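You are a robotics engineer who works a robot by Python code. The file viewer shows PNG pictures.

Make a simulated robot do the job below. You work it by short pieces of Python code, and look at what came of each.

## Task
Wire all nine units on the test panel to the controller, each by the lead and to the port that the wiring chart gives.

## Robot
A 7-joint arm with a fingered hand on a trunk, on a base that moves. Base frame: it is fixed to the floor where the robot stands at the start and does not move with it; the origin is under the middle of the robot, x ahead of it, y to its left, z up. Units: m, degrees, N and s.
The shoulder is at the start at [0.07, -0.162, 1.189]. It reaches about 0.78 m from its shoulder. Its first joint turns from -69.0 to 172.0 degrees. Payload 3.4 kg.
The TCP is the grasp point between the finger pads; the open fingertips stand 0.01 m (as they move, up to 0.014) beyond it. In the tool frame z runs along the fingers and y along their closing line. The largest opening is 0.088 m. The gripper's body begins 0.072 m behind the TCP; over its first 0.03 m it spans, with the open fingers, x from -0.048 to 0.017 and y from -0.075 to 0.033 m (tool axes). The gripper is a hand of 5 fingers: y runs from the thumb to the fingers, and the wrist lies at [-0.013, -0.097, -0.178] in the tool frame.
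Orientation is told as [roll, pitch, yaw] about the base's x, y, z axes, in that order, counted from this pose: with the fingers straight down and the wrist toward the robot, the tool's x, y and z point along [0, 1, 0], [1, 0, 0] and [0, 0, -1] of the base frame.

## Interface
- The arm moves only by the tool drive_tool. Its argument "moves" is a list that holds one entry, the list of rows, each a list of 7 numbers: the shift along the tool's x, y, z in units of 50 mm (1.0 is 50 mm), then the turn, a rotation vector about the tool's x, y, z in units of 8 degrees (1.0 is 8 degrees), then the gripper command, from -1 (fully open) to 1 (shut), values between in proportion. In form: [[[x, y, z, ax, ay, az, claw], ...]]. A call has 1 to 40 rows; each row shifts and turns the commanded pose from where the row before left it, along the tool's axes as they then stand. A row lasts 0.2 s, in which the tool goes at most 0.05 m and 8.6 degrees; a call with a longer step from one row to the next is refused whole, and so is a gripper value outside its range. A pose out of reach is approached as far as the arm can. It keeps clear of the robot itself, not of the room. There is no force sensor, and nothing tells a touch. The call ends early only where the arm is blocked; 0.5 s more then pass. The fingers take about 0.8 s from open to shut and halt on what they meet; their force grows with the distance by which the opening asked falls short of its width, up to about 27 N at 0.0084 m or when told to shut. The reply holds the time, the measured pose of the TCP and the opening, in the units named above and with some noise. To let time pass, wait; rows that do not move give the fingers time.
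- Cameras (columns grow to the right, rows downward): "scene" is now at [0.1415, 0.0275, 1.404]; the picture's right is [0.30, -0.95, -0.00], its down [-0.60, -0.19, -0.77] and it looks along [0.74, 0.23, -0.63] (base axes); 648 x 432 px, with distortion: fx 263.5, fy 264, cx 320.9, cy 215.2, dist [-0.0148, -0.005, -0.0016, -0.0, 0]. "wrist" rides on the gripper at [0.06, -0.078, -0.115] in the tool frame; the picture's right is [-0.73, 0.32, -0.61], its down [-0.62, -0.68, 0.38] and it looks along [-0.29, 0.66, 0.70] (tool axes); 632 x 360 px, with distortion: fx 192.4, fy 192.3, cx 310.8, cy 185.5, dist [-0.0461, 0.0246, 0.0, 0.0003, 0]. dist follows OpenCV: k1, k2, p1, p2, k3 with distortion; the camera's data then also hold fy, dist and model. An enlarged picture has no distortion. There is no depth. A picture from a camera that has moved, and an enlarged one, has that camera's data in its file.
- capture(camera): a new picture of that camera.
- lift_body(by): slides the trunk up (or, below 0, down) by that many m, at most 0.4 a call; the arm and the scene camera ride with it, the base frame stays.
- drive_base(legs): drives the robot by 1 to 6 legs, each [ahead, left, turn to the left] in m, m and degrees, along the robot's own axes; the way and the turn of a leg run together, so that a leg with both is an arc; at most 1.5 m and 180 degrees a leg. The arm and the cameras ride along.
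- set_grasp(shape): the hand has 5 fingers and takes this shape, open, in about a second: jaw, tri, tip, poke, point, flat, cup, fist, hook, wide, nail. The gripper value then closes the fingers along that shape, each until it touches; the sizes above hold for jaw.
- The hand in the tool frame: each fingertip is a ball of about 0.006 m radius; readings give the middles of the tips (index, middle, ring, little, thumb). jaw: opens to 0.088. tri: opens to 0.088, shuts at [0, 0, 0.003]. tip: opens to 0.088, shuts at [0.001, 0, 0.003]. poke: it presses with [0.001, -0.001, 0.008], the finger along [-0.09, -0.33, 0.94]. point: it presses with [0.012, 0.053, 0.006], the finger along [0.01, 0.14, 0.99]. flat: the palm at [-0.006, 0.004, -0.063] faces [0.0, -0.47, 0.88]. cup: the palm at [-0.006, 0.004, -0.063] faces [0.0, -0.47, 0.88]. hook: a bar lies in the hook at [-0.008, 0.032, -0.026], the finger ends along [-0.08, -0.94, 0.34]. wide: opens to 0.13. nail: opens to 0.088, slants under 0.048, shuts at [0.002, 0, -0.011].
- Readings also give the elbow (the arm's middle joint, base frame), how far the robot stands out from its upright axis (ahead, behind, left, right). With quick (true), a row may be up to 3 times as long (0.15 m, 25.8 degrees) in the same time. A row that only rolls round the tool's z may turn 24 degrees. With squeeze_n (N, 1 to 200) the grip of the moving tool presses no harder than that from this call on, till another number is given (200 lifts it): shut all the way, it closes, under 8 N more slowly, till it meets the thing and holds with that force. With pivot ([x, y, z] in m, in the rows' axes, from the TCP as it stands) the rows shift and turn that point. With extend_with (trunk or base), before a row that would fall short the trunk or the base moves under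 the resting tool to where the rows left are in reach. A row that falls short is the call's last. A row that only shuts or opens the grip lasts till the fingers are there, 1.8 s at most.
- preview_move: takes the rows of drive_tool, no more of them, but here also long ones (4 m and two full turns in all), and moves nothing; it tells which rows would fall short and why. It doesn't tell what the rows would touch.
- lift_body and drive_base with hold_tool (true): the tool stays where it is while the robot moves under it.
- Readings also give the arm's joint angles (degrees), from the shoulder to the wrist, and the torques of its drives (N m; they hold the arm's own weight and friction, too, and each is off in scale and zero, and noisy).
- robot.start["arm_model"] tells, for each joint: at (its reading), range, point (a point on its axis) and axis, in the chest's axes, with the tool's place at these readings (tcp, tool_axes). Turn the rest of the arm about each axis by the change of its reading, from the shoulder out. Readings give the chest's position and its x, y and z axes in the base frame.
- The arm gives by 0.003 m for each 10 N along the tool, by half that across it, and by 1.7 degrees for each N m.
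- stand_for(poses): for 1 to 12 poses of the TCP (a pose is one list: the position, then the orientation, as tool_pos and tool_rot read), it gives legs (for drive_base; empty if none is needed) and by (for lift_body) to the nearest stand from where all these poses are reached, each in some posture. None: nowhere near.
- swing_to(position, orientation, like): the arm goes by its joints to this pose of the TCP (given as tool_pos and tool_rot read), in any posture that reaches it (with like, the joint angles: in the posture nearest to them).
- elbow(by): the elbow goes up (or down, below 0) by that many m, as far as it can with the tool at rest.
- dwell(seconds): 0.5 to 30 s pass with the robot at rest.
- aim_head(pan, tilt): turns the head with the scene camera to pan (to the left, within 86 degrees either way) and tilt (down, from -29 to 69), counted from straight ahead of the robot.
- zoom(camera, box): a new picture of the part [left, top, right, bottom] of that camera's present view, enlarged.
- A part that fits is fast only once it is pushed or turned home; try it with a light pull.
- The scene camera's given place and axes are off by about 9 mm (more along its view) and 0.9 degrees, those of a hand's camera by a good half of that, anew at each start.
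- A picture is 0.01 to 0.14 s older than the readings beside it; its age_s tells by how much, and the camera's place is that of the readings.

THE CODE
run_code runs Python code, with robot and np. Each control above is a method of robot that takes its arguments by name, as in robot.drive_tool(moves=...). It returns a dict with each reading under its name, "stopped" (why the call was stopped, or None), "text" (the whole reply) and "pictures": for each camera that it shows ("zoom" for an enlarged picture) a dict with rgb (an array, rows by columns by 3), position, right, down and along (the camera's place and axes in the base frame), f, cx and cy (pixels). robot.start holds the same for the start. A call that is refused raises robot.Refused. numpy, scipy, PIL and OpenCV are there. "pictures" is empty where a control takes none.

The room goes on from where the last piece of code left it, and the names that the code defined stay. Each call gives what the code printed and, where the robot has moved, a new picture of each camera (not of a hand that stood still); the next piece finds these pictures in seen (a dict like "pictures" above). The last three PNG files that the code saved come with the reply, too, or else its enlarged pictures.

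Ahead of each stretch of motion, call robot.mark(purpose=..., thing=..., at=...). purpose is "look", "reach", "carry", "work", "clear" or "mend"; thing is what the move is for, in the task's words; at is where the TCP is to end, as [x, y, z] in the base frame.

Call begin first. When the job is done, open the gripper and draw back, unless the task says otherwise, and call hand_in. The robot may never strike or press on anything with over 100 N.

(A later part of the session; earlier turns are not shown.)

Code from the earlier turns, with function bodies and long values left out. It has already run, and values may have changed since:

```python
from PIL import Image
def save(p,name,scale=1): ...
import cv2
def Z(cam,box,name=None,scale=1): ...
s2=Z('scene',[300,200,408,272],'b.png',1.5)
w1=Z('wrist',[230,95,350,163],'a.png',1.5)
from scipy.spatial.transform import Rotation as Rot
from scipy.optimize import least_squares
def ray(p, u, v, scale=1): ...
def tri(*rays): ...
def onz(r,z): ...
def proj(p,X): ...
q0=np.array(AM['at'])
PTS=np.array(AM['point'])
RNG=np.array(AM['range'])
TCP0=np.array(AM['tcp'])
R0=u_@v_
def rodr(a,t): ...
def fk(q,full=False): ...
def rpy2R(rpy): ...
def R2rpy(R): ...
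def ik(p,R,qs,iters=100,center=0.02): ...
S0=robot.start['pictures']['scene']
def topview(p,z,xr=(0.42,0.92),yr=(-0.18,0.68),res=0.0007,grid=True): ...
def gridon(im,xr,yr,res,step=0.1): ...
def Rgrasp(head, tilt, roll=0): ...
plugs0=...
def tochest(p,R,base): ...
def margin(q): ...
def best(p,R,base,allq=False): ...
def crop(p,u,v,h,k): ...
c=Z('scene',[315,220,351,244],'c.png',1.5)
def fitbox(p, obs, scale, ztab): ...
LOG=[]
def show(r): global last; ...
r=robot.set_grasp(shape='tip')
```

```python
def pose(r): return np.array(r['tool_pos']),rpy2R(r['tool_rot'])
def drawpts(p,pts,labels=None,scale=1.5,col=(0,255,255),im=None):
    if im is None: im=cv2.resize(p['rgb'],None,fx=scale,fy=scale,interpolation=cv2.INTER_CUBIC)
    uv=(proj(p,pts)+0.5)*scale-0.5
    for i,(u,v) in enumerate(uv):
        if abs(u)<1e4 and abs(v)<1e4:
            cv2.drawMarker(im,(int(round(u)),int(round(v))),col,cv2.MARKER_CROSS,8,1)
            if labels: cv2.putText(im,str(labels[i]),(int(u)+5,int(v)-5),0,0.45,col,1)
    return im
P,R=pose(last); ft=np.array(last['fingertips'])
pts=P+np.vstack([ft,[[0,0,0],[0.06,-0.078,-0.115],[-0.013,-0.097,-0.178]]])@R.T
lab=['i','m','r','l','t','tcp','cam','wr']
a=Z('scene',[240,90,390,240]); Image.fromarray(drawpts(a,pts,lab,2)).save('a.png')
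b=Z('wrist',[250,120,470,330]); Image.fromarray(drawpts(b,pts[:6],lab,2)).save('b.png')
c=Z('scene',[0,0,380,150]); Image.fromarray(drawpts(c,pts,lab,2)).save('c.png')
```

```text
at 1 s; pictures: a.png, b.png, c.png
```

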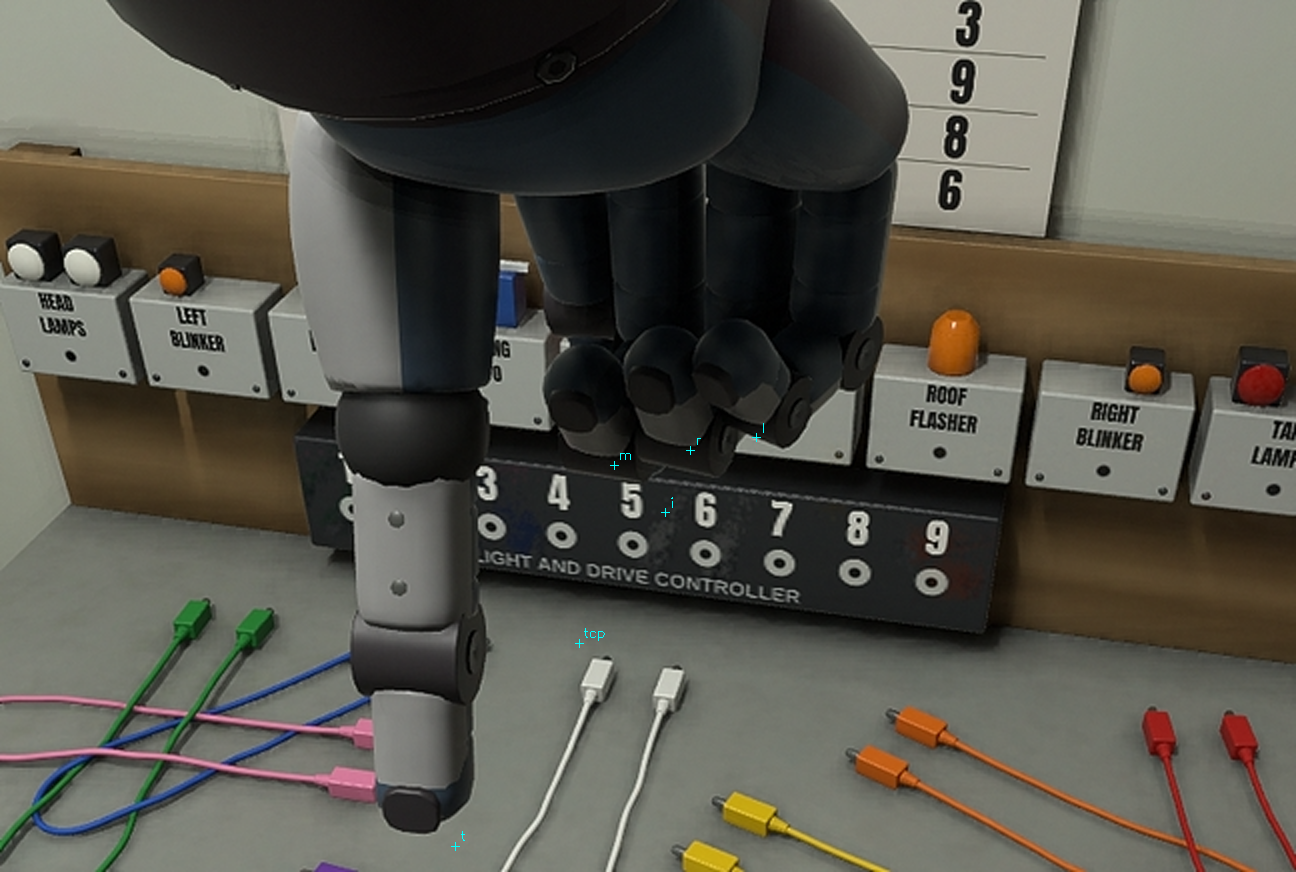

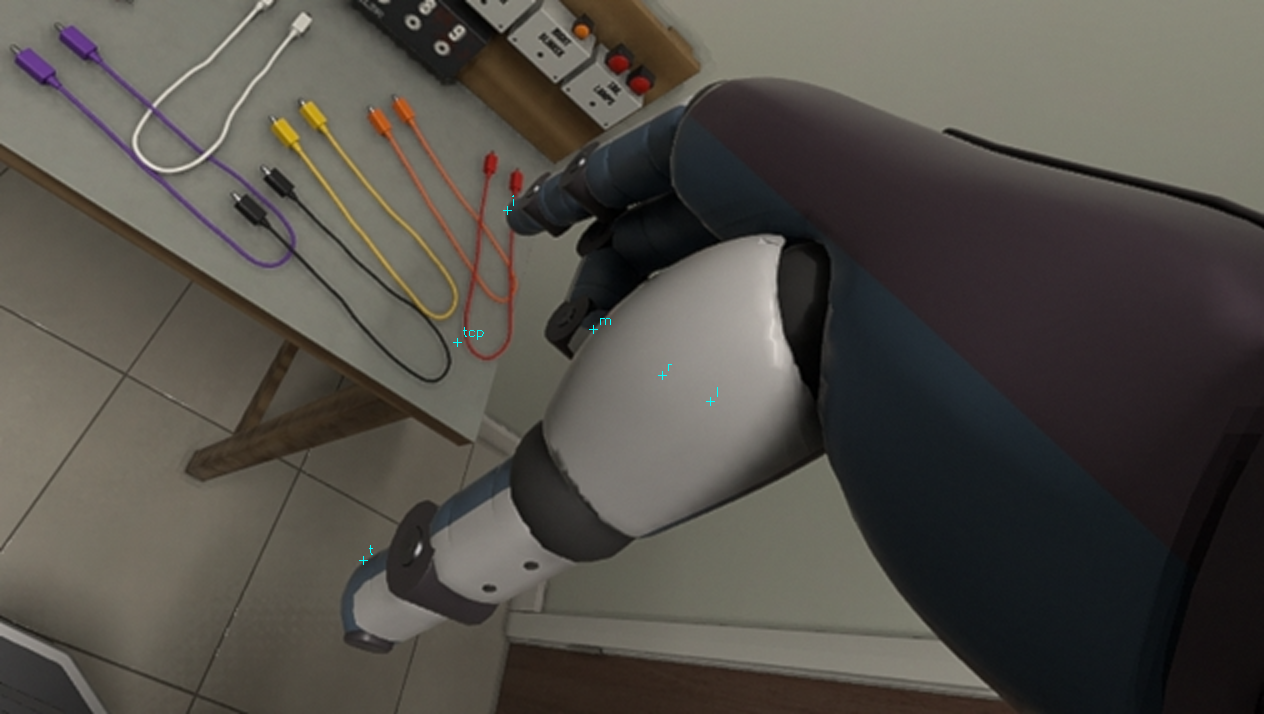

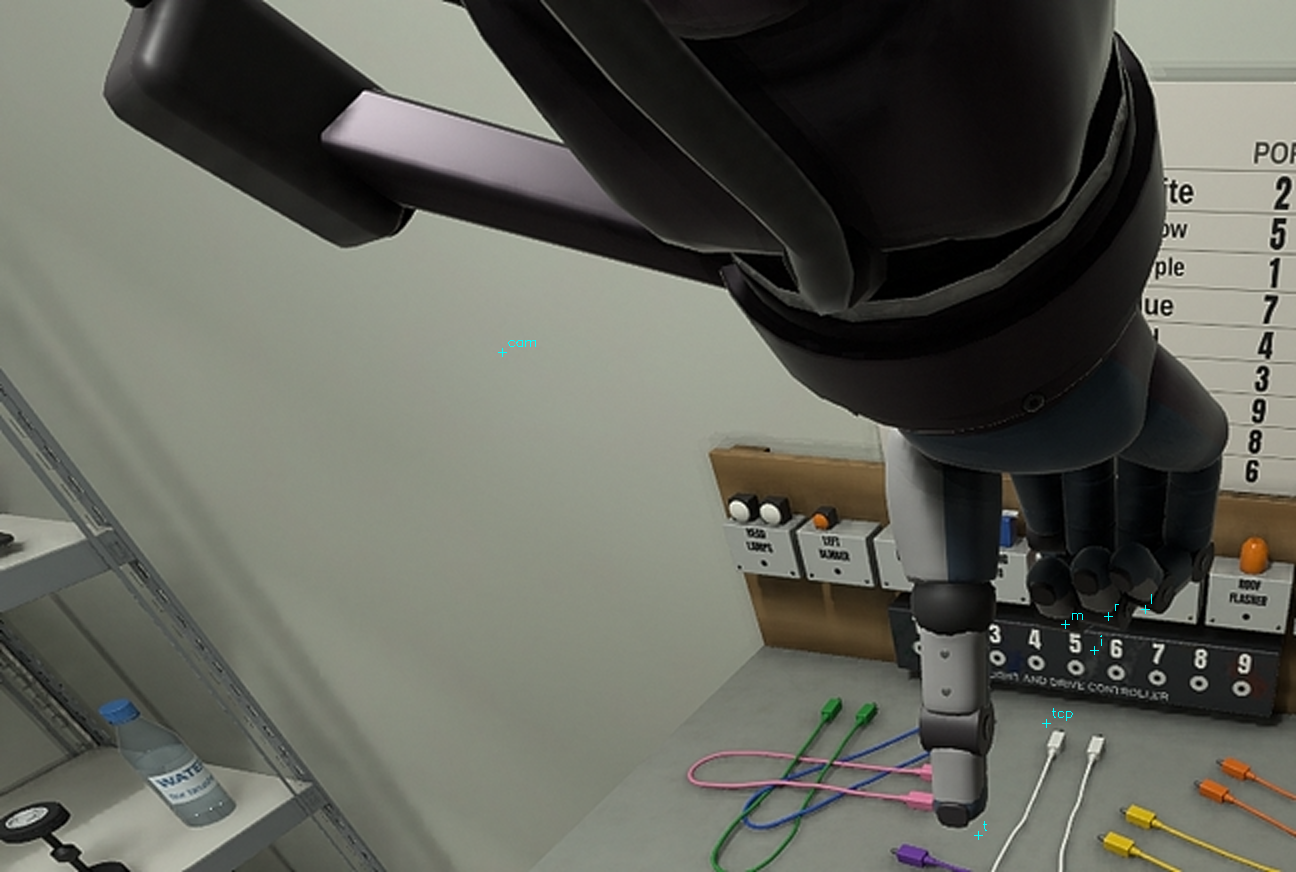

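```python
for n,(u,v) in dict(FL=(229,365),FR=(378,404),shelf=(122,283),corner=(556,362)).items(): print(n,onz(ray(S0,u,v),0))
# analytic feasibility: wrist centre + swivel scan
SH=np.array([0.0697,-0.1609,0.0]); WT=R0.T@(PTS[5]-TCP0); print(WT)
pz,Rz,Pz,Az=fk(np.zeros(7),True)
E0=np.array([0.0984,-0.1609,-0.3087])-SH; W0=Pz[5]-SH
def rx(t): return rodr(np.array([-1.,0,0]),t)
def ry(t): return rodr(np.array([0,-1.,0]),t)
def rz(t): return rodr(np.array([0,0,-1.]),t)
def aik(p,R,n=48):
    W=p+R@WT-SH; d=np.linalg.norm(W)
    a=np.array([E0[0],E0[2]]);b=np.array([(W0-E0)[0],(W0-E0)[2]])
    c=(d*d-a@a-b@b)/(2*np.linalg.norm(a)*np.linalg.norm(b))
    if abs(c)>1: return np.zeros((0,7)),np.zeros((0,3))
    q4=np.arccos(c)+(np.arctan2(a[0],-a[1])-np.arctan2(b[0],-b[1]))
    w=E0+ry(q4)@(W0-E0)
    Ra=Rot.align_vectors([W/d],[w/np.linalg.norm(w)])[0]
    Rs=Rot.from_rotvec(np.outer(np.linspace(0,2*np.pi,n,endpoint=False),W/d))*Ra
    e=-Rs.as_euler('YXZ',degrees=True)
    Rw=(Rs*Rot.from_matrix(ry(q4))).inv()*Rot.from_matrix(R@Rz.T)
    f=-Rw.as_euler('ZYZ',degrees=True)
    wrap=lambda x:(x+180)%360-180
    Q=[];EL=Rs.apply(E0)+SH
    for ee in (e,np.stack([wrap(e[:,0]+180),wrap(180-e[:,1]),wrap(e[:,2]+180)],1)):
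        for ff in (f,np.stack([wrap(f[:,0]+180),-f[:,1],wrap(f[:,2]+180)],1)):
            Q.append(np.c_[ee,np.full(n,np.degrees(q4)),ff])
    return np.vstack(Q),np.vstack([EL]*4)
def margins(Q): return np.minimum(Q-RNG[:,0],RNG[:,1]-Q).min(1)
Q,_=aik(TCP0,R0,360); i=np.argmin(np.abs(Q-q0).sum(1)); print(Q[i],q0)
def bm(p,R,base):
    Q,EL=aik(*tochest(p,R,base))
    if not len(Q): return -99,None
    m=margins(Q); m=np.minimum(m,Q[:,3]-22); m[(Q[:,1]<0)|(Q[:,1]>90)]=-99; i=np.argmax(m); return m[i],Q[i]
for cz in (1.22,1.30,1.38):
  for bh in (0,25):
    for by in (0.25,0.4,0.55,0.7):
        base=(0.2,by,bh,cz)
        s=' '.join('%s%4d'%(n,bm((x,y,0.897),Rgrasp(h,35),base)[0]) for n,(x,y,h) in plugs0.items())
        s+=' | '+' '.join('%4d'%max(bm((0.80,y,0.945),Rgrasp(3,35,ro),base)[0] for ro in (0,20)) for y in (0.105,0.265,0.425))
        s+=' | '+' '.join('%4d'%max(bm((0.80,y,1.02),Rgrasp(3,35,ro),base)[0] for ro in (0,30)) for y in (-0.055,0.105,0.265,0.425,0.585))
        print(base,s)
```

```text
FL [0.5171 0.6264 0.    ]
FR [ 0.5723 -0.1076  0.    ]
shelf [0.7376 1.5615 0.    ]
corner [ 1.0093 -0.9522  0.    ]
[-0.0126 -0.0968 -0.1778]
[151.2411   6.2895 -95.5716 105.9644 -67.3495  81.1058 -83.3153] [151.56   6.24 -95.86 106.   -67.11  80.78 -83.37]
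(0.2, 0.25, 0, 1.22) wh -23 ye  22 pu   8 bl -99 re  16 bk   9 og  42 gr -99 pk -99 |   16   12  -99 |   22   20   18  -99  -99
(0.2, 0.4, 0, 1.22) wh   1 ye  32 pu   6 bl -99 re  32 bk  24 og  56 gr -99 pk -99 |   22   16    6 |   29   21   19   19  -99
(0.2, 0.55, 0, 1.22) wh   6 ye  48 pu  17 bl  -1 re -99 bk  32 og  28 gr  -1 pk -10 |   35   20   15 |   24   28   21   18   18
(0.2, 0.7, 0, 1.22) wh  19 ye -99 pu  29 bl   3 re -99 bk   5 og -99 gr   2 pk  -8 |   18   33   19 |  -99   28   27   22   17
(0.2, 0.25, 25, 1.22) wh  -1 ye  12 pu   1 bl -99 re  19 bk   3 og  30 gr -99 pk -99 |    9    9    8 |   31    6   11   12  -99
(0.2, 0.4, 25, 1.22) wh  -3 ye  26 pu   0 bl  -4 re  35 bk  22 og  35 gr  -1 pk  -7 |   26    8    8 |   39   30    6   11   13
(0.2, 0.55, 25, 1.22) wh  12 ye  23 pu  16 bl  -3 re   5 bk  13 og  31 gr  -4 pk  -5 |   39   26    7 |   31   40   29    9   10
(0.2, 0.7, 25, 1.22) wh  37 ye -99 pu  13 bl  19 re -99 bk -99 og -99 gr  -4 pk  22 |   27   38   25 |  -99   35   39   28    8
(0.2, 0.25, 0, 1.3) wh -99 ye  35 pu  24 bl -99 re  24 bk  23 og  51 gr -99 pk -99 |   17   12  -99 |   29   21   18  -99  -99
(0.2, 0.4, 0, 1.3) wh   5 ye  45 pu  21 bl -99 re  32 bk  37 og  51 gr -99 pk -99 |   28   18    7 |   37   27   22   17  -99
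(0.2, 0.55, 0, 1.3) wh  15 ye  45 pu  30 bl   1 re -99 bk  51 og  -5 gr  -2 pk -12 |   39   26   19 |   12   36   26   21   18
(0.2, 0.7, 0, 1.3) wh  30 ye -99 pu  56 bl   6 re -99 bk -99 og -99 gr   6 pk  -6 |  -99   41   25 |  -99   17   35   26   20
(0.2, 0.25, 25, 1.3) wh   1 ye  26 pu  16 bl -99 re  25 bk  18 og  43 gr -99 pk -99 |   14   11   12 |   27   16   13   14  -99
(0.2, 0.4, 25, 1.3) wh   2 ye  33 pu  14 bl  -2 re  42 bk  23 og  58 gr   0 pk  -5 |   26   13   12 |   39   28   16   14   14
(0.2, 0.55, 25, 1.3) wh  19 ye  27 pu  22 bl   1 re -99 bk  19 og   5 gr  -1 pk  -1 |   42   26   12 |   22   39   28   14   13
(0.2, 0.7, 25, 1.3) wh  36 ye -99 pu  18 bl  22 re -99 bk -99 og -99 gr   7 pk  19 |    6   39   25 |  -99   27   38   27   13
(0.2, 0.25, 0, 1.38) wh -99 ye  53 pu  39 bl -99 re  28 bk  41 og  48 gr -99 pk -99 |   23  -99  -99 |   36   24   21  -99  -99
(0.2, 0.4, 0, 1.38) wh   9 ye  58 pu  38 bl -99 re -99 bk  54 og  29 gr -99 pk -99 |   25   22  -99 |   29   35   23   22  -99
(0.2, 0.55, 0, 1.38) wh  26 ye  26 pu  48 bl -99 re -99 bk  34 og -99 gr   0 pk -99 |   26   25   21 |  -99   31   33   24   21
(0.2, 0.7, 0, 1.38) wh  22 ye -99 pu  47 bl -99 re -99 bk -99 og -99 gr  18 pk -99 |  -99   28   25 |  -99  -99   33   32   25
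(0.2, 0.25, 25, 1.38) wh   4 ye  43 pu  34 bl -99 re  36 bk  36 og  59 gr -99 pk -99 |   18   14   13 |   32   23   16   17  -99
(0.2, 0.4, 25, 1.38) wh  11 ye  53 pu  33 bl   0 re  19 bk  41 og  38 gr   2 pk -99 |   27   18   14 |   40   31   22   17   18
(0.2, 0.55, 25, 1.38) wh  29 ye  26 pu  41 bl   7 re -99 bk  28 og -99 gr   4 pk   3 |   40   26   18 |  -99   41   29   20   18
(0.2, 0.7, 25, 1.38) wh  35 ye -99 pu  30 bl  27 re -99 bk -99 og -99 gr  20 pk  14 |  -99   40   25 |  -99    3   44   28   19
at 1 s; pictures: none, as the robot has not moved
```

```python
import pickle
CAL=dict(scene=np.zeros(6),wrist=np.zeros(6))   # mount offsets in the camera frame: shift, rotvec
def camR(p):
    R=np.stack([p['right'],p['down'],p['along']],1).astype(float); u,_,v=np.linalg.svd(R); return u@v
def corrected(pos,R,c): return np.array(pos)+R@c[:3],R@Rot.from_rotvec(c[3:]).as_matrix()
class Snap:
    def __init__(s,cam,name=''):
        r=robot.capture(camera=cam); s.cam=cam; s.full=r['pictures'][cam]; s.tiles=[]; s.name=name
        s.read={k:v for k,v in last.items() if k!='pictures'}
        for k,v in r.items():
            if k not in('pictures','text'): s.read[k]=v
        s.pos0=np.array(s.full['position'],float); s.R0=camR(s.full); s.obs={}; s.over=None; s.live=len(LOG)
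    def pose(s): return s.over if s.over is not None else corrected(s.pos0,s.R0,CAL[s.cam])
    def pic(s,p=None):
        p=dict(s.full if p is None else p); o,R=s.pose(); p.update(position=o,right=R[:,0],down=R[:,1],along=R[:,2]); return p
    def tile(s,pts,margin=6,mag=6):
        pts=np.atleast_2d(pts); H,W=s.full['rgb'].shape[:2]
        for t in s.tiles:
            uv=proj(s.pic(t),pts); h,w=t['rgb'].shape[:2]; m=margin*t['f']/s.full['f']
            if t['f']>0.85*mag*s.full['f'] and (uv>m).all() and (uv[:,0]<w-m).all() and (uv[:,1]<h-m).all(): return s.pic(t)
        assert s.live==len(LOG),'robot has moved'
        uv=proj(s.pic(),pts); lo=uv.min(0)-margin; hi=uv.max(0)+margin; c=(lo+hi)/2
        k=max((hi-lo)[0]/W,(hi-lo)[1]/H,1/mag); k=min(k,1); w,h=W*k,H*k
        l=np.clip(c[0]-w/2,0,W-w); t_=np.clip(c[1]-h/2,0,H-h)
        t=Z(s.cam,[int(l),int(t_),int(min(W,np.ceil(l+w))),int(min(H,np.ceil(t_+h)))]); s.tiles.append(t); return s.pic(t)
    def inview(s,X,m=6):
        H,W=s.full['rgb'].shape[:2]; o,R=s.pose(); c=(X-o)@R
        if c[2]<0.03 or np.hypot(c[0],c[1])/c[2]>1.9: return False
        u,v=proj(s.pic(),X)[0]; return m<u<W-m and m<v<H-m
    def norm(s,X):
        o,R=s.pose(); c=(np.array(X)-o)@R; return c[...,:2]/c[...,2:3]
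# panel model: origin = port 5 centre; frame: n into panel, l to the left, z up
PM=dict(o=np.array([0.815,0.265,0.945]),psi=np.radians(3.5),dp=0.04,du=0.08,uz=0.075,un=0.0,ul=0.0)
def PR(pm=None): pm=pm or PM; return rodr(np.array([0,0,1.]),pm['psi'])
def feat(k,pm=None):
    pm=pm or PM; i=int(k[1])
    loc=[0,(5-i)*pm['dp'],0] if k[0]=='p' else [pm['un'],pm['ul']+(5-i)*pm['du'],pm['uz']]
    return pm['o']+PR(pm)@np.array(loc)
KEYS=['p%d'%i for i in range(1,10)]+['u%d'%i for i in range(1,10)]
def rect(p,c,ex,ey,hw,hh,res):
    a=np.arange(-hw,hw+res/2,res); b=np.arange(-hh,hh+res/2,res); A,B=np.meshgrid(a,b)
    uv=proj(p,c+A.reshape(-1,1)*ex+B.reshape(-1,1)*ey).reshape(*A.shape,2).astype(np.float32)
    return cv2.remap(p['rgb'],uv[...,0],uv[...,1],cv2.INTER_CUBIC)
SS0=Snap('scene','start'); WS0=Snap('wrist','start')
print(SS0.read.keys())
def faceview(s,keys=KEYS,hw=0.025,res=0.0004):
    R=PR(); ims=[]
    for k in keys:
        X=feat(k); n=int(round(2*hw/res))+1
        if s.inview(X): im=rect(s.tile(X,12),X,-R[:,1],-R[:,2],hw,hw,res)[:n,:n]
        else: im=np.zeros((n,n,3),np.uint8)
        im=im.copy(); cv2.drawMarker(im,(n//2,n//2),(0,255,255),cv2.MARKER_CROSS,8,1); ims.append(im)
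    return np.vstack([np.hstack(ims[9:]),np.hstack(ims[:9])])
Image.fromarray(np.vstack([faceview(SS0),faceview(WS0)])).save('a.png')
```

```text
dict_keys(['stopped', 'text', 't', 'tool_pos', 'tool_rot', 'width', 'shape', 'fingertips', 'joint angles', 'joint torques', 'elbow', 'trunk travel left (down, up)', 'robot x, y, heading', 'stands out', 'chest position', 'chest axes', 'head pan, tilt', 'taken'])
at 1 s; pictures: a.png
```

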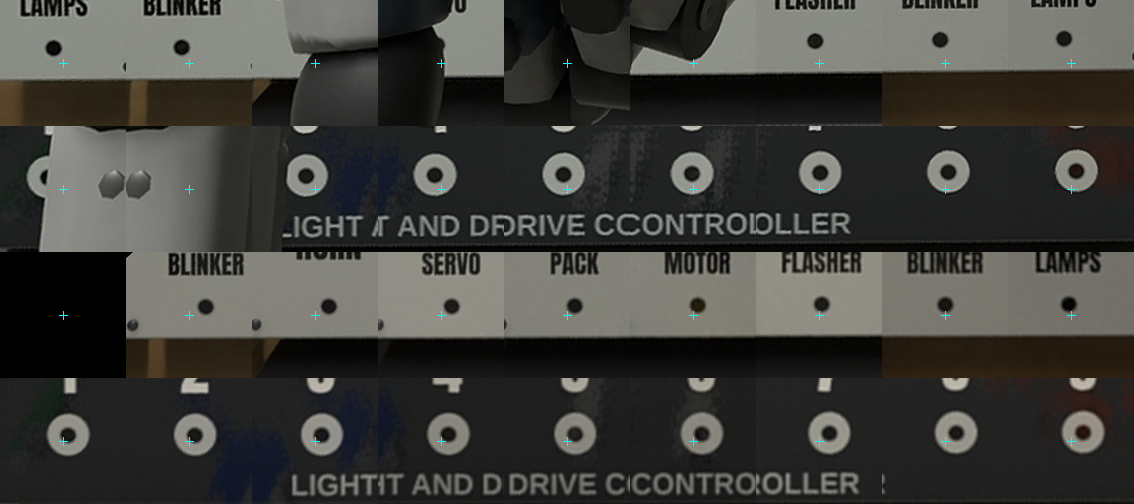

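```python
from scipy.ndimage import map_coordinates, gaussian_filter, gaussian_filter1d
def edgefit(g,c,r0,sign,res,span=0.0016):
    th=np.linspace(0,2*np.pi,72,endpoint=False)
    for it in range(2):
        rr=np.arange(r0-span,r0+span,res/4)/res
        V=map_coordinates(g,[c[1]+np.outer(np.sin(th),rr),c[0]+np.outer(np.cos(th),rr)],order=1)
        D=sign*gaussian_filter1d(V,3,axis=1,order=1,mode='nearest'); w=np.maximum(D-0.5*D.max(1,keepdims=True),0)+1e-12
        re=(w*rr).sum(1)/w.sum(1); st=D.max(1); ok=st>0.5*np.median(st)
        A=np.c_[np.ones(72),np.cos(th),np.sin(th),np.cos(2*th),np.sin(2*th)]
        for j in range(3):
            x=np.linalg.lstsq(A[ok],re[ok],rcond=None)[0]; e=re-A@x; ok=ok&(np.abs(e)<max(2.5*e[ok].std(),0.3))
        c=c+x[1:3]; r0=x[0]*res
    return c,r0,ok.mean(),e[ok].std()*res
def detect(s,keys=KEYS,search=0.012,verbose=False,thr=0.8,save_=None):
    R=PR(); res=0.0002; ims=[]
    for k in keys:
        X=feat(k)
        if not s.inview(X): continue
        o,_=s.pose(); dist=np.linalg.norm(X-o); m=max(8,(search+0.011)/dist*s.full['f']*1.1)
        p=s.tile(X,m); hw=round((search+0.012)/res)*res
        im=rect(p,X,-R[:,1],-R[:,2],hw,hw,res); g=gaussian_filter(im.astype(float).mean(2),1).astype(np.float32)
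        n=int((0.0105 if k[0]=='p' else 0.006)/res); yy,xx=np.mgrid[-n:n+1,-n:n+1]; rr=np.hypot(xx,yy)*res
        T=((rr<0.0084)&(rr>0.0033)) if k[0]=='p' else rr>0.0033
        M=cv2.matchTemplate(g,gaussian_filter(T.astype(np.float32),2),cv2.TM_CCOEFF_NORMED)
        ctr=hw/res; yy,xx=np.mgrid[:M.shape[0],:M.shape[1]]; M[np.hypot(xx+n-ctr,yy+n-ctr)*res>search]=-1
        j,i=np.unravel_index(M.argmax(),M.shape); sc=M.max()
        if sc<thr:
            if verbose: print(k,'no',round(float(sc),2))
            continue
        c,r0,fr,sd=edgefit(g,np.array([i+n,j+n],float),0.0084 if k[0]=='p' else 0.0033,-1 if k[0]=='p' else 1,res)
        Y=X-(c[0]*res-hw)*R[:,1]-(c[1]*res-hw)*R[:,2]
        good=fr>0.7 and sd<0.00025
        if verbose: print(k,round(float(sc),2),'r %.2f fr %.2f sd %.2f'%(r0*1e3,fr,sd*1e3),np.round((Y-X)@R*1e3,1),good)
        if good: s.obs[k]=s.norm(Y)
    return list(s.obs)
print(detect(SS0,verbose=True)); print(detect(WS0,verbose=True))
SNAPS=[SS0,WS0]
robot.mark(purpose='reach',thing='orange lead (working height)',at=[0.333,0.105,1.364])
r=robot.lift_body(by=0.11); show(r); print(r['text'])
SS1=Snap('scene','lift'); WS1=Snap('wrist','lift'); print(detect(SS1,search=0.015),detect(WS1,search=0.015)); SNAPS+=[SS1,WS1]
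```

```text
p1 no 0.53
p2 no 0.32
p3 0.98 r 8.36 fr 0.90 sd 0.06 [0.  3.3 5.4] True
p4 0.99 r 8.41 fr 0.96 sd 0.04 [-0.   2.3  5.7] True
p5 0.99 r 8.34 fr 0.96 sd 0.03 [0.  1.4 6. ] True
p6 0.99 r 8.40 fr 0.97 sd 0.04 [0.  0.3 6.3] True
p7 0.99 r 8.35 fr 0.94 sd 0.04 [ 0.  -0.5  6.7] True
p8 0.99 r 8.38 fr 1.00 sd 0.05 [ 0.  -1.4  7. ] True
p9 0.99 r 8.37 fr 0.99 sd 0.04 [-0.  -2.2  7.3] True
u1 0.99 r 3.08 fr 0.90 sd 0.02 [-0.   3.7  5.9] True
u2 0.99 r 3.07 fr 1.00 sd 0.04 [0.  2.9 6.2] True
u3 no 0.56
u4 no 0.42
u5 no 0.58
u6 no 0.4
u7 0.99 r 3.06 fr 1.00 sd 0.04 [0.  1.5 8.7] True
u8 0.99 r 3.05 fr 0.94 sd 0.03 [0.  1.9 9.2] True
u9 0.99 r 3.02 fr 0.94 sd 0.02 [-0.   2.7  9.7] True
['p3', 'p4', 'p5', 'p6', 'p7', 'p8', 'p9', 'u1', 'u2', 'u7', 'u8', 'u9']
p1 0.99 r 8.34 fr 0.92 sd 0.03 [-0.  -2.1  2.5] True
p2 0.99 r 8.34 fr 0.97 sd 0.04 [ 0.  -2.5  2.6] True
p3 0.99 r 8.29 fr 0.94 sd 0.03 [ 0.  -2.8  2.6] True
p4 0.99 r 8.34 fr 0.97 sd 0.03 [ 0.  -3.   2.8] True
p5 0.99 r 8.28 fr 0.99 sd 0.04 [-0.  -3.3  2.9] True
p6 0.99 r 8.33 fr 0.99 sd 0.04 [-0.  -3.6  3. ] True
p7 0.99 r 8.30 fr 0.99 sd 0.04 [-0.  -4.2  3.3] True
p8 0.99 r 8.34 fr 1.00 sd 0.04 [ 0.  -4.5  3.4] True
p9 0.99 r 8.34 fr 1.00 sd 0.05 [-0.  -4.9  3.6] True
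u2 0.99 r 3.00 fr 1.00 sd 0.03 [ 0.  -6.7  3.2] True
u3 0.99 r 3.00 fr 1.00 sd 0.02 [-0.  -5.4  3.2] True
u4 0.99 r 2.99 fr 1.00 sd 0.02 [ 0.  -4.3  3.4] True
u5 0.99 r 3.00 fr 1.00 sd 0.03 [ 0.  -3.1  3.6] True
u6 0.99 r 3.02 fr 1.00 sd 0.02 [-0.  -1.9  3.8] True
u7 0.99 r 3.00 fr 1.00 sd 0.04 [-0.  -1.1  4.3] True
u8 0.98 r 2.98 fr 0.94 sd 0.02 [ 0.  -0.1  4.1] True
u9 0.98 r 2.94 fr 1.00 sd 0.04 [-0.   0.8  4.3] True
['p1', 'p2', 'p3', 'p4', 'p5', 'p6', 'p7', 'p8', 'p9', 'u2', 'u3', 'u4', 'u5', 'u6', 'u7', 'u8', 'u9']
{'t': 2.8, 'tool_pos': [0.333, 0.1051, 1.3642], 'tool_rot': [0.2, 0.2, 0.0], 'width': 0.086, 'stopped': None, 'joint angles': [151.7, 6.3, -96.0, 106.1, -67.0, 80.6, -83.4]}
t: 2.8
tool_pos: [0.333, 0.1051, 1.3642]
tool_rot: [0.2, 0.2, 0.0]
width: 0.086
shape: tip
fingertips: [[0.0002, 0.0474, 0.0023], [-0.0084, -0.0039, -0.04], [-0.0206, -0.0062, -0.0464], [-0.0295, -0.0068, -0.0508], [0.0003, -0.05, 0.0011]]
joint angles: [151.7, 6.3, -96.0, 106.1, -67.0, 80.6, -83.4]
joint torques: [6.57, 3.38, 3.04, -3.96, -0.36, 0.1, -0.05]
elbow: [0.2202, -0.1654, 1.5704]
trunk travel left (down, up): [-0.785, 0.155]
robot x, y, heading: [-0.0011, -0.0022, -0.0]
stands out: [0.389, 0.261, 0.261, 0.261]
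chest position: [0.0022, -0.0007, 1.2994]
chest axes: [[1.0, 0.0, -0.0004], [0.0, 1.0, 0.0006], [0.0004, -0.0006, 1.0]]
head pan, tilt: [17.3, 39.2]
['p3', 'p4', 'p5', 'p6', 'p7', 'p8', 'p9', 'u1', 'u2', 'u4', 'u5'] ['p1', 'p2', 'p3', 'p4', 'p5', 'p6', 'p7', 'p8', 'p9', 'u2', 'u3', 'u4', 'u5', 'u6', 'u7', 'u8', 'u9']
at 3 s; pictures: scene, wrist, 042_zoom.png, 043_zoom.png, 044_zoom.png
```

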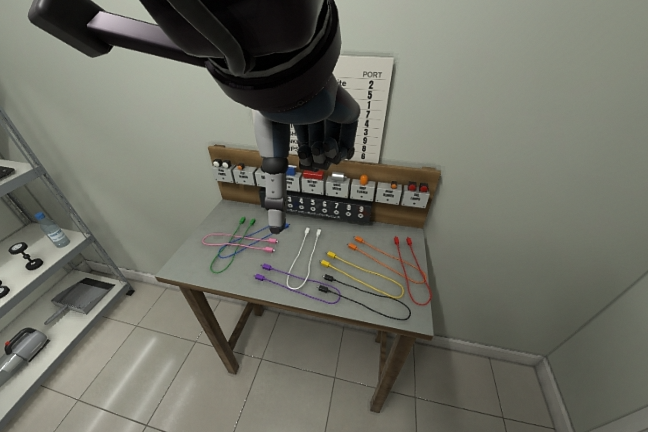

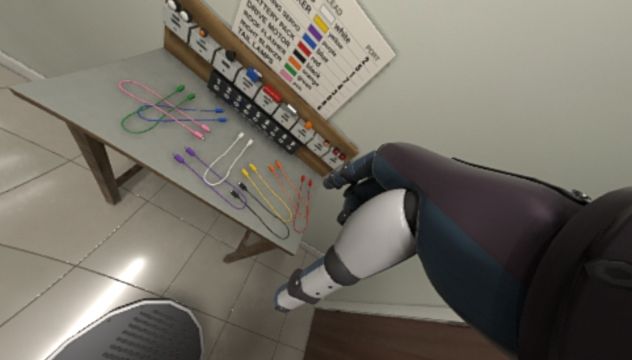

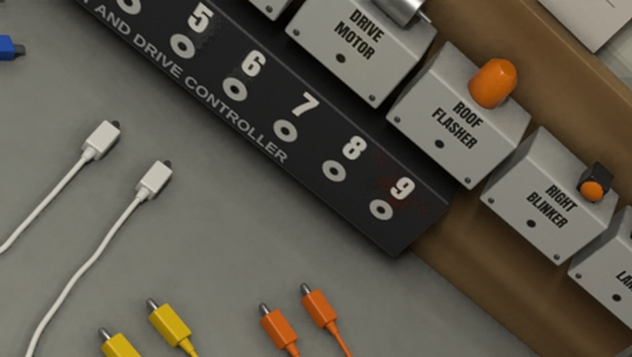

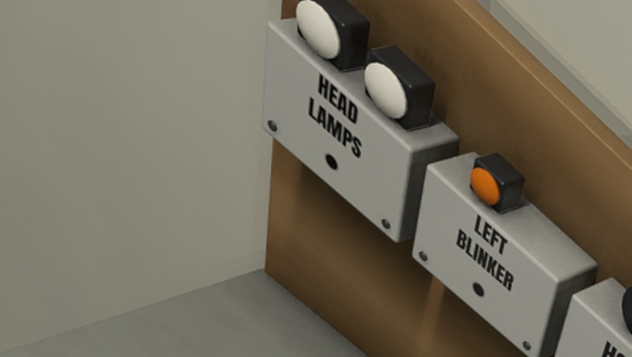

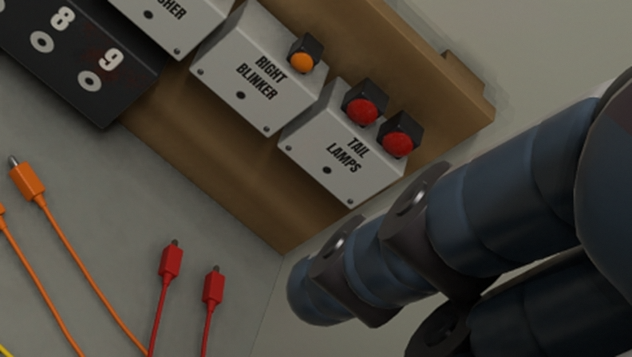

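```python
PK=['psi','dp','du','uz','un','ul']
FS=dict(scene=0.0,wrist=0.0)
def bundle(snaps,sp=0.0004,sr=0.1,extra=None,verbose=True,fsig=1e-5):
    snaps=[s for s in snaps if len(s.obs)>=3]
    x0=np.r_[PM['o'],[PM[k] for k in PK],CAL['scene'],CAL['wrist'],FS['scene'],FS['wrist'],np.zeros(6*len(snaps))]
    def un(x):
        pm=dict(o=x[:3],**dict(zip(PK,x[3:9]))); return pm,dict(scene=x[9:15],wrist=x[15:21]),dict(scene=x[21],wrist=x[22])
    def res(x,det=False):
        pm,cal,fs=un(x); F={k:feat(k,pm) for k in KEYS}; out=[];D=[]
        for i,s in enumerate(snaps):
            o,R=corrected(s.pos0,s.R0,cal[s.cam]); d=x[23+6*i:29+6*i]; o,R=corrected(o,R,d)
            c=(np.array([F[k] for k in s.obs])-o)@R; e=c[:,:2]/c[:,2:]*(1+fs[s.cam])-np.array(list(s.obs.values()))
            out+=[e.ravel()/0.00025,d[:3]/getattr(s,'sp',sp),d[3:]/np.radians(getattr(s,'sr',sr))]; D.append((s.cam,s.name,len(e),round(float(np.sqrt((e**2).mean())*1e3),2),np.round(d[:3]*1e3,1),np.round(np.degrees(d[3:]),2)))
        out+=[cal['scene'][:3]/[0.006,0.006,0.01],cal['scene'][3:]/np.radians(0.7),cal['wrist'][:3]/[0.003,0.003,0.005],cal['wrist'][3:]/np.radians(0.4),[fs['scene']/fsig,fs['wrist']/fsig]]
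        if extra: out.append(extra(pm,cal))
        return D if det else np.concatenate(out)
    r=least_squares(res,x0,x_scale=0.001,loss='soft_l1',f_scale=2)
    pm,cal,fs=un(r.x); PM.update(pm); CAL.update(cal); FS.update(fs)
    sd=np.sqrt(np.diag(np.linalg.inv(r.jac.T@r.jac)))
    if verbose:
        print('o',PM['o'],'+-',sd[:3],'psi',np.degrees(PM['psi']),{k:round(float(PM[k]),5) for k in PK[1:]},sd[4:9],'cost',r.cost)
        for c,j in (('scene',9),('wrist',15)): print(c,CAL[c][:3]*1e3,np.degrees(CAL[c][3:]),'+-',sd[j:j+3]*1e3,np.degrees(sd[j+3:j+6]),FS[c])
        for d in res(r.x,True)[-12:]: print(*d)
bundle(SNAPS)
Z('wrist',[235,0,400,120],'a.png',1.5)
for s in (WS0,WS1):
    P,R=pose(s.read); print(R.T@(s.pos0-P),'\n',R.T@s.R0)
```

```text
o [0.8661 0.2756 0.9087] +- [0.0057 0.0051 0.0074] psi 3.616044114767201 {'dp': 0.04407, 'du': 0.0861, 'uz': 0.08335, 'un': -0.00077, 'ul': -0.00017} [0.0004 0.0007 0.0009 0.0006 0.0001] cost 17.92180891208897
scene [ 0.317   5.8134 -0.486 ] [-0.1461  0.472   0.379 ] +- [3.4169 3.4293 4.282 ] [0.2962 0.2961 0.2429] 7.513876236190822e-09
wrist [ 0.6215 -1.1554 -0.7592] [ 0.0414 -0.3311 -0.1034] +- [2.777  2.8515 4.3469] [0.3004 0.2271 0.2728] 5.4882065080406486e-09
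scene start 12 0.06 [-0.  0. -0.] [-0.01  0.    0.  ]
wrist start 17 0.16 [-0.  -0.2  0.1] [ 0.06 -0.02  0.02]
scene lift 11 0.03 [0. 0. 0.] [0.01 0.01 0.01]
wrist lift 17 0.18 [ 0.   0.1 -0.1] [-0.05 -0.   -0.03]
[ 0.0601 -0.0793 -0.1163] 
 [[-0.724  -0.6247 -0.2925]
 [ 0.3228 -0.6816  0.6567]
 [-0.6097  0.381   0.6951]]
[ 0.0597 -0.0789 -0.1154] 
 [[-0.7244 -0.6249 -0.2912]
 [ 0.3217 -0.68    0.6589]
 [-0.6097  0.3836  0.6936]]
at 3 s; pictures: a.png
```

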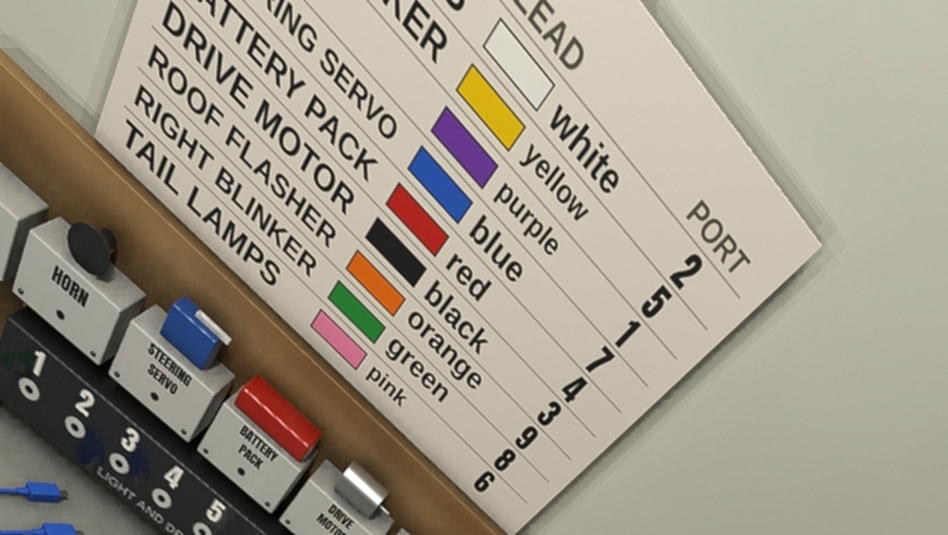

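```python
def recal(p,s): return s.pic(p)
for n,(a_,b_) in dict(y1=((234,252),(254,421)),y2=((171,327),(187,460)),o1=((502,117),(472,411)),o2=((440,178),(415,437))).items():
    print(n,tri(ray(SS0.pic(s2),*a_,1.5),ray(WS0.pic(w1),*b_,1.5)))
ZT=0.85
XR,YR=(0.46,0.96),(-0.2,0.72)
def mosaic(s,z,xr=None,yr=None,res=0.0008,nx=2,ny=3,mag=3.5):
    xr=xr or XR; yr=yr or YR
    xs=np.linspace(xr[0],xr[1],nx+1); ys=np.linspace(yr[0],yr[1],ny+1)
    out=topview(s.pic(),z,xr,yr,res,False); X=np.arange(xr[1],xr[0],-res)[:,None]; Y=np.arange(yr[1],yr[0],-res)[None,:]
    for i in range(nx):
        for j in range(ny):
            cs=np.array([[x,y,z] for x in xs[i:i+2] for y in ys[j:j+2]])
            cs=np.array([c for c in cs if s.inview(c,0)])
            if len(cs)<2: continue
            im=topview(s.tile(cs,2,mag),z,xr,yr,res,False)
            m=(X>=xs[i])&(X<=xs[i+1])&(Y>=ys[j])&(Y<=ys[j+1])&cv2.erode((im.sum(2)>0).astype(np.uint8),np.ones((5,5))).astype(bool)
            out[m]=im[m]
    return gridon(out,xr,yr,res)
Image.fromarray(mosaic(SS1,ZT+0.006)).save('a.png')
Image.fromarray(mosaic(WS1,ZT+0.006)).save('b.png')
```

```text
y1 (array([0.7086, 0.1812, 0.8656]), array([0.0001, 0.0001]))
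y2 (array([0.6668, 0.1906, 0.8666]), array([0.0001, 0.0001]))
o1 (array([0.8066, 0.1083, 0.8656]), array([0.0005, 0.0005]))
o2 (array([0.7663, 0.1226, 0.866 ]), array([0.0004, 0.0004]))
at 3 s; pictures: a.png, b.png
```

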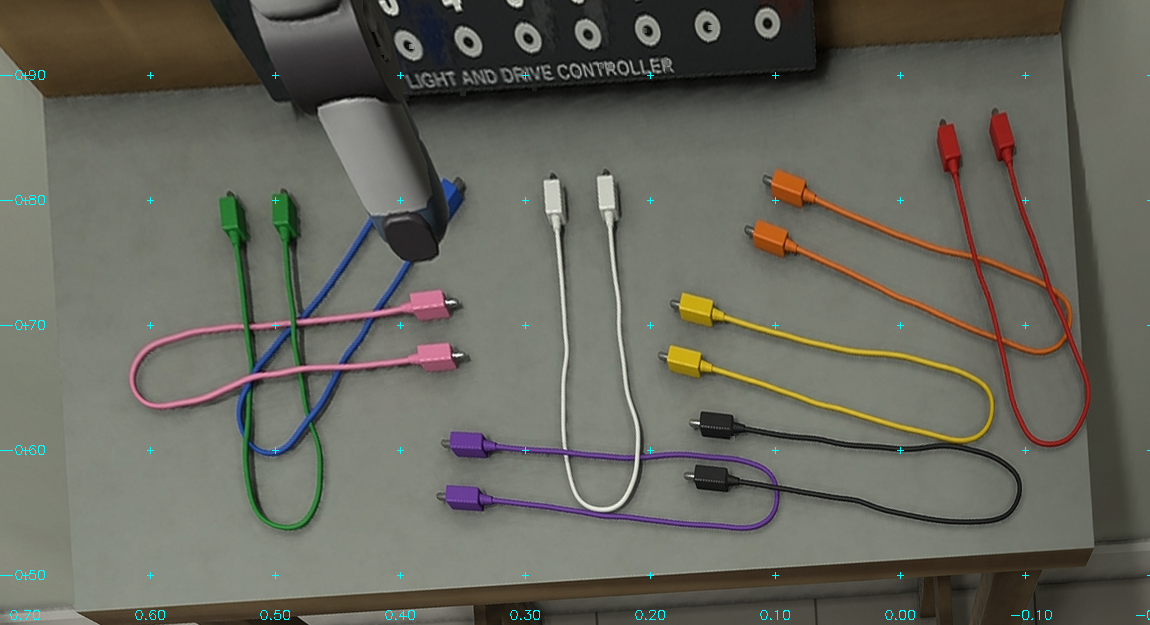

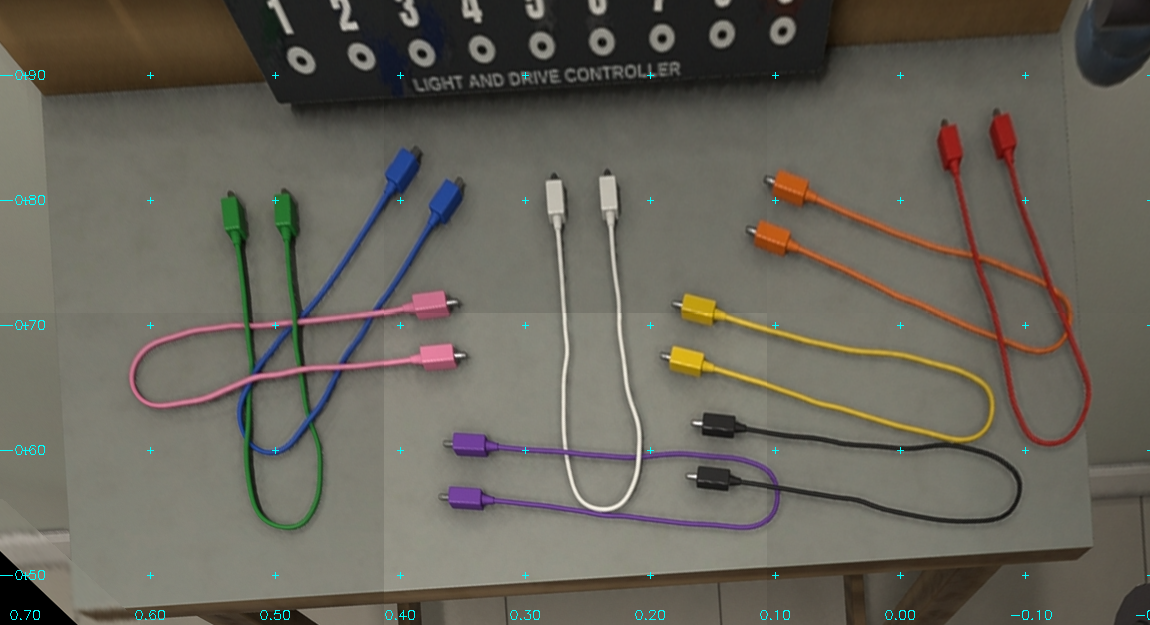

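```python
ZT=0.858
plugs0=dict(wh=(0.795,0.255,3),ye=(0.69,0.165,78),pu=(0.58,0.34,87),bl=(0.795,0.365,-33),re=(0.84,-0.06,11),bk=(0.60,0.14,87),og=(0.785,0.09,69),gr=(0.78,0.51,4),pk=(0.69,0.38,-86))
def sock(k,back=0.018): return feat(k)-back*PR()[:,0]
PSI=np.degrees(PM['psi'])
for cz in (1.24,1.30):
  for bh in (10,25,40):
    for by in (0.30,0.38,0.46,0.54,0.62,0.70):
        base=(0.5-0.062*(by-0.2)-0.268,by,bh,cz)
        s=' '.join('%s%4d'%(n,bm((x,y,ZT+0.009),Rgrasp(h,35),base)[0]) for n,(x,y,h) in plugs0.items())
        s+=' | '+' '.join('%4d'%max(bm(sock(k),Rgrasp(PSI,35,ro),base)[0] for ro in (0,15)) for k in ('p9','p7','p5','p3','p1'))
        s+=' | '+' '.join('%4d'%max(bm(sock(k),Rgrasp(PSI,35,ro),base)[0] for ro in (0,25)) for k in ('u9','u7','u5','u3','u1'))
        print(np.round(base,2),s)
print(ray(WS1.pic(),205,335),ray(WS1.pic(),150,298))
```

```text
[ 0.23  0.3  10.    1.24] wh   2 ye  27 pu  13 bl -99 re  26 bk  19 og  48 gr -99 pk -99 |   18   13   12   10  -99 |   27   18   14   -2  -99
[ 0.22  0.38 10.    1.24] wh   1 ye  35 pu  11 bl -99 re  34 bk  29 og  60 gr -99 pk -99 |   23   17   14   12    6 |   33   24   17   15  -99
[ 0.22  0.46 10.    1.24] wh   5 ye  47 pu  14 bl  -4 re  20 bk  29 og  44 gr -13 pk -17 |   31   24   16   14   11 |   29   27   17   13  -99
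[ 0.21  0.54 10.    1.24] wh  11 ye  54 pu  22 bl   0 re -99 bk  27 og  12 gr   3 pk  -9 |   34   29   23   15   14 |  -99   32   23   16   15
[ 0.21  0.62 10.    1.24] wh  23 ye  31 pu  29 bl   3 re -99 bk  29 og -99 gr   2 pk  -7 |   15   36   29   22   15 |  -99   33   29   17   14
[ 0.2   0.7  10.    1.24] wh  30 ye -99 pu  28 bl   5 re -99 bk -99 og -99 gr   4 pk   4 |  -99   19   38   30   20 |  -99  -99   33   21   15
[ 0.23  0.3  25.    1.24] wh  -1 ye  23 pu   7 bl -21 re  30 bk  17 og  42 gr -99 pk -99 |   15   12    7   10    9 |   32   14    9   10  -99
[ 0.22  0.38 25.    1.24] wh   0 ye  31 pu   7 bl  -2 re  40 bk  22 og  40 gr  -6 pk  -9 |   25   14   11    8   10 |   43   29   12   11    4
[ 0.22  0.46 25.    1.24] wh   3 ye  31 pu  12 bl  -2 re  25 bk  21 og  46 gr   0 pk  -5 |   35   24   14   10    9 |   34   31   13   10   10
[ 0.21  0.54 25.    1.24] wh  16 ye  28 pu  22 bl  -1 re -99 bk  18 og  11 gr  -1 pk  -3 |   42   34   23   15    9 |  -99   41   28   11   10
[ 0.21  0.62 25.    1.24] wh  27 ye  27 pu  22 bl   1 re -99 bk  15 og -99 gr   0 pk   8 |   23   40   33   20   14 |  -99   38   32   11   12
[ 0.2   0.7  25.    1.24] wh  38 ye -99 pu  19 bl  24 re -99 bk -99 og -99 gr   3 pk  15 |  -99   26   39   32   19 |  -99  -99   39   26    9
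[ 0.23  0.3  40.    1.24] wh  -2 ye  23 pu   4 bl  -4 re  35 bk  15 og  33 gr   0 pk  -8 |   28   12    5    6    5 |   40   32    4    6    8
[ 0.22  0.38 40.    1.24] wh   0 ye  25 pu   6 bl  -1 re  35 bk  17 og  31 gr   0 pk  -2 |   33   28   12    7    5 |   39   34   19    6   10
[ 0.22  0.46 40.    1.24] wh  15 ye  24 pu  14 bl  -2 re  20 bk  14 og  30 gr   0 pk   0 |   40   32   27   11    6 |   31   39   31    2    8
[ 0.21  0.54 40.    1.24] wh  28 ye  20 pu  17 bl   9 re -99 bk  12 og -99 gr  -1 pk  14 |   38   40   32   26    6 |  -99   39   32   18    5
[ 0.21  0.62 40.    1.24] wh  35 ye  11 pu  15 bl  26 re -99 bk -99 og -99 gr  -3 pk  17 |   20   38   39   33   25 |  -99   36   39   30    4
[ 0.2   0.7  40.    1.24] wh  35 ye -99 pu  14 bl  35 re -99 bk -99 og -99 gr  14 pk  20 |  -99   24   38   39   34 |  -99  -99   39   33   12
[ 0.23  0.3  10.    1.3 ] wh   3 ye  38 pu  25 bl -99 re  34 bk  30 og  60 gr -99 pk -99 |   22   16   14    8  -99 |   34   23   17  -99  -99
[ 0.22  0.38 10.    1.3 ] wh   5 ye  46 pu  23 bl -99 re  29 bk  40 og  49 gr -99 pk -99 |   26   21   15   15    5 |   31   29   18   14  -99
[ 0.22  0.46 10.    1.3 ] wh  11 ye  58 pu  26 bl  -7 re -99 bk  54 og  29 gr -99 pk -99 |   30   25   20   16   15 |   18   35   21   16  -99
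[ 0.21  0.54 10.    1.3 ] wh  21 ye  44 pu  34 bl   3 re -99 bk  45 og -99 gr   3 pk -10 |   27   29   25   19   16 |  -99   33   27   19   15
[ 0.21  0.62 10.    1.3 ] wh  29 ye   9 pu  46 bl   6 re -99 bk   8 og -99 gr   4 pk  -7 |  -99   29   28   25   19 |  -99   23   35   20   15
[ 0.2  0.7 10.   1.3] wh  37 ye -99 pu  52 bl  12 re -99 bk -99 og -99 gr  11 pk   0 |  -99  -99   31   27   24 |  -99  -99   36   26   18
[ 0.23  0.3  25.    1.3 ] wh   2 ye  35 pu  20 bl -99 re  35 bk  29 og  49 gr -99 pk -99 |   20   16   11   11   11 |   38   20   12   13  -99
[ 0.22  0.38 25.    1.3 ] wh   4 ye  44 pu  20 bl  -1 re  35 bk  39 og  53 gr  -7 pk -15 |   25   21   15   11   11 |   43   28   16   14    5
[ 0.22  0.46 25.    1.3 ] wh  16 ye  50 pu  24 bl   0 re -99 bk  24 og  31 gr   1 pk  -5 |   36   24   21   14   11 |   25   36   18   12   13
[ 0.21  0.54 25.    1.3 ] wh  24 ye  42 pu  34 bl   2 re -99 bk  23 og -99 gr   1 pk  -2 |   35   34   24   20   13 |  -99   40   26   15   13
[ 0.21  0.62 25.    1.3 ] wh  32 ye   0 pu  24 bl   6 re -99 bk -99 og -99 gr   5 pk  11 |   -3   37   34   23   19 |  -99   30   34   20   14
[ 0.2  0.7 25.   1.3] wh  40 ye -99 pu  22 bl  26 re -99 bk -99 og -99 gr  12 pk  12 |  -99    6   39   33   23 |  -99  -99   42   25   13
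[ 0.23  0.3  40.    1.3 ] wh   2 ye  30 pu  17 bl  -3 re  39 bk  20 og  40 gr   0 pk -13 |   28   14   12   10    9 |   38   30    8    9   11
[ 0.22  0.38 40.    1.3 ] wh   7 ye  30 pu  19 bl   1 re  34 bk  22 og  40 gr   3 pk  -2 |   33   26   13   11    9 |   38   32   21    9   11
[ 0.22  0.46 40.    1.3 ] wh  19 ye  28 pu  20 bl   3 re -99 bk  19 og  25 gr   2 pk   5 |   41   33   25   14   11 |   22   38   31    9    9
[ 0.21  0.54 40.    1.3 ] wh  27 ye  26 pu  22 bl  13 re -99 bk  15 og -99 gr   2 pk  13 |   35   41   34   24   15 |  -99   38   31   15    8
[ 0.21  0.62 40.    1.3 ] wh  37 ye -99 pu  20 bl  28 re -99 bk -99 og -99 gr   7 pk  15 |  -99   37   40   34   23 |  -99   27   38   29   10
[ 0.2  0.7 40.   1.3] wh  41 ye -99 pu  17 bl  36 re -99 bk -99 og -99 gr  15 pk  16 |  -99   -1   40   38   32 |  -99  -99   38   29   13
(array([0.255 , 0.1649, 1.4814]), array([-0.0506, -0.2665, -0.9625])) (array([0.255 , 0.1649, 1.4814]), array([-0.0226, -0.0253, -0.9994]))
at 3 s; pictures: none, as the robot has not moved
```

```python
def legto(x,y,h):
    bx,by,bh=last['robot x, y, heading']; th=np.radians(h-bh); d=rodr(np.array([0,0,1.]),-np.radians(bh))[:2,:2]@np.array([x-bx,y-by])
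    if abs(th)>1e-4:
        V=np.array([[np.sin(th),-(1-np.cos(th))],[1-np.cos(th),np.sin(th)]])/th; d=np.linalg.solve(V,d)
    return [float(d[0]),float(d[1]),float(h-bh)]
robot.mark(purpose='reach',thing='orange lead (stand at the table)',at=[0.507,0.633,1.364])
r=robot.drive_base(legs=[legto(0.23,0.42,20)]); show(r); print(r['text'])
r=robot.aim_head(pan=-32,tilt=42); show(r)
```

```text
{'t': 5.8, 'tool_pos': [0.5081, 0.6353, 1.3658], 'tool_rot': [0.1, 0.0, 20.1], 'width': 0.086, 'stopped': None, 'joint angles': [151.7, 6.3, -96.0, 106.0, -67.0, 80.7, -83.5]}
t: 5.8
tool_pos: [0.5081, 0.6353, 1.3658]
tool_rot: [0.1, 0.0, 20.1]
width: 0.086
shape: tip
fingertips: [[0.0002, 0.0474, 0.0023], [-0.0084, -0.0039, -0.04], [-0.0206, -0.0062, -0.0464], [-0.0295, -0.0068, -0.0508], [0.0003, -0.05, 0.0011]]
joint angles: [151.7, 6.3, -96.0, 106.0, -67.0, 80.7, -83.5]
joint torques: [5.47, 3.63, 2.63, -3.65, -0.5, -0.08, 0.01]
elbow: [0.4947, 0.3435, 1.5684]
trunk travel left (down, up): [-0.785, 0.155]
robot x, y, heading: [0.2283, 0.4241, 20.1]
stands out: [0.387, 0.261, 0.261, 0.261]
chest position: [0.2317, 0.4222, 1.2991]
chest axes: [[0.9394, 0.3429, 0.0008], [-0.3429, 0.9394, 0.0019], [-0.0001, -0.0021, 1.0]]
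head pan, tilt: [17.3, 39.2]
{'t': 7.4, 'tool_pos': [0.5086, 0.6371, 1.3652], 'tool_rot': [0.1, 0.0, 20.1], 'width': 0.086, 'stopped': None, 'joint angles': [151.7, 6.3, -96.0, 106.0, -67.0, 80.7, -83.5]}
at 7 s; pictures: scene, wrist
```

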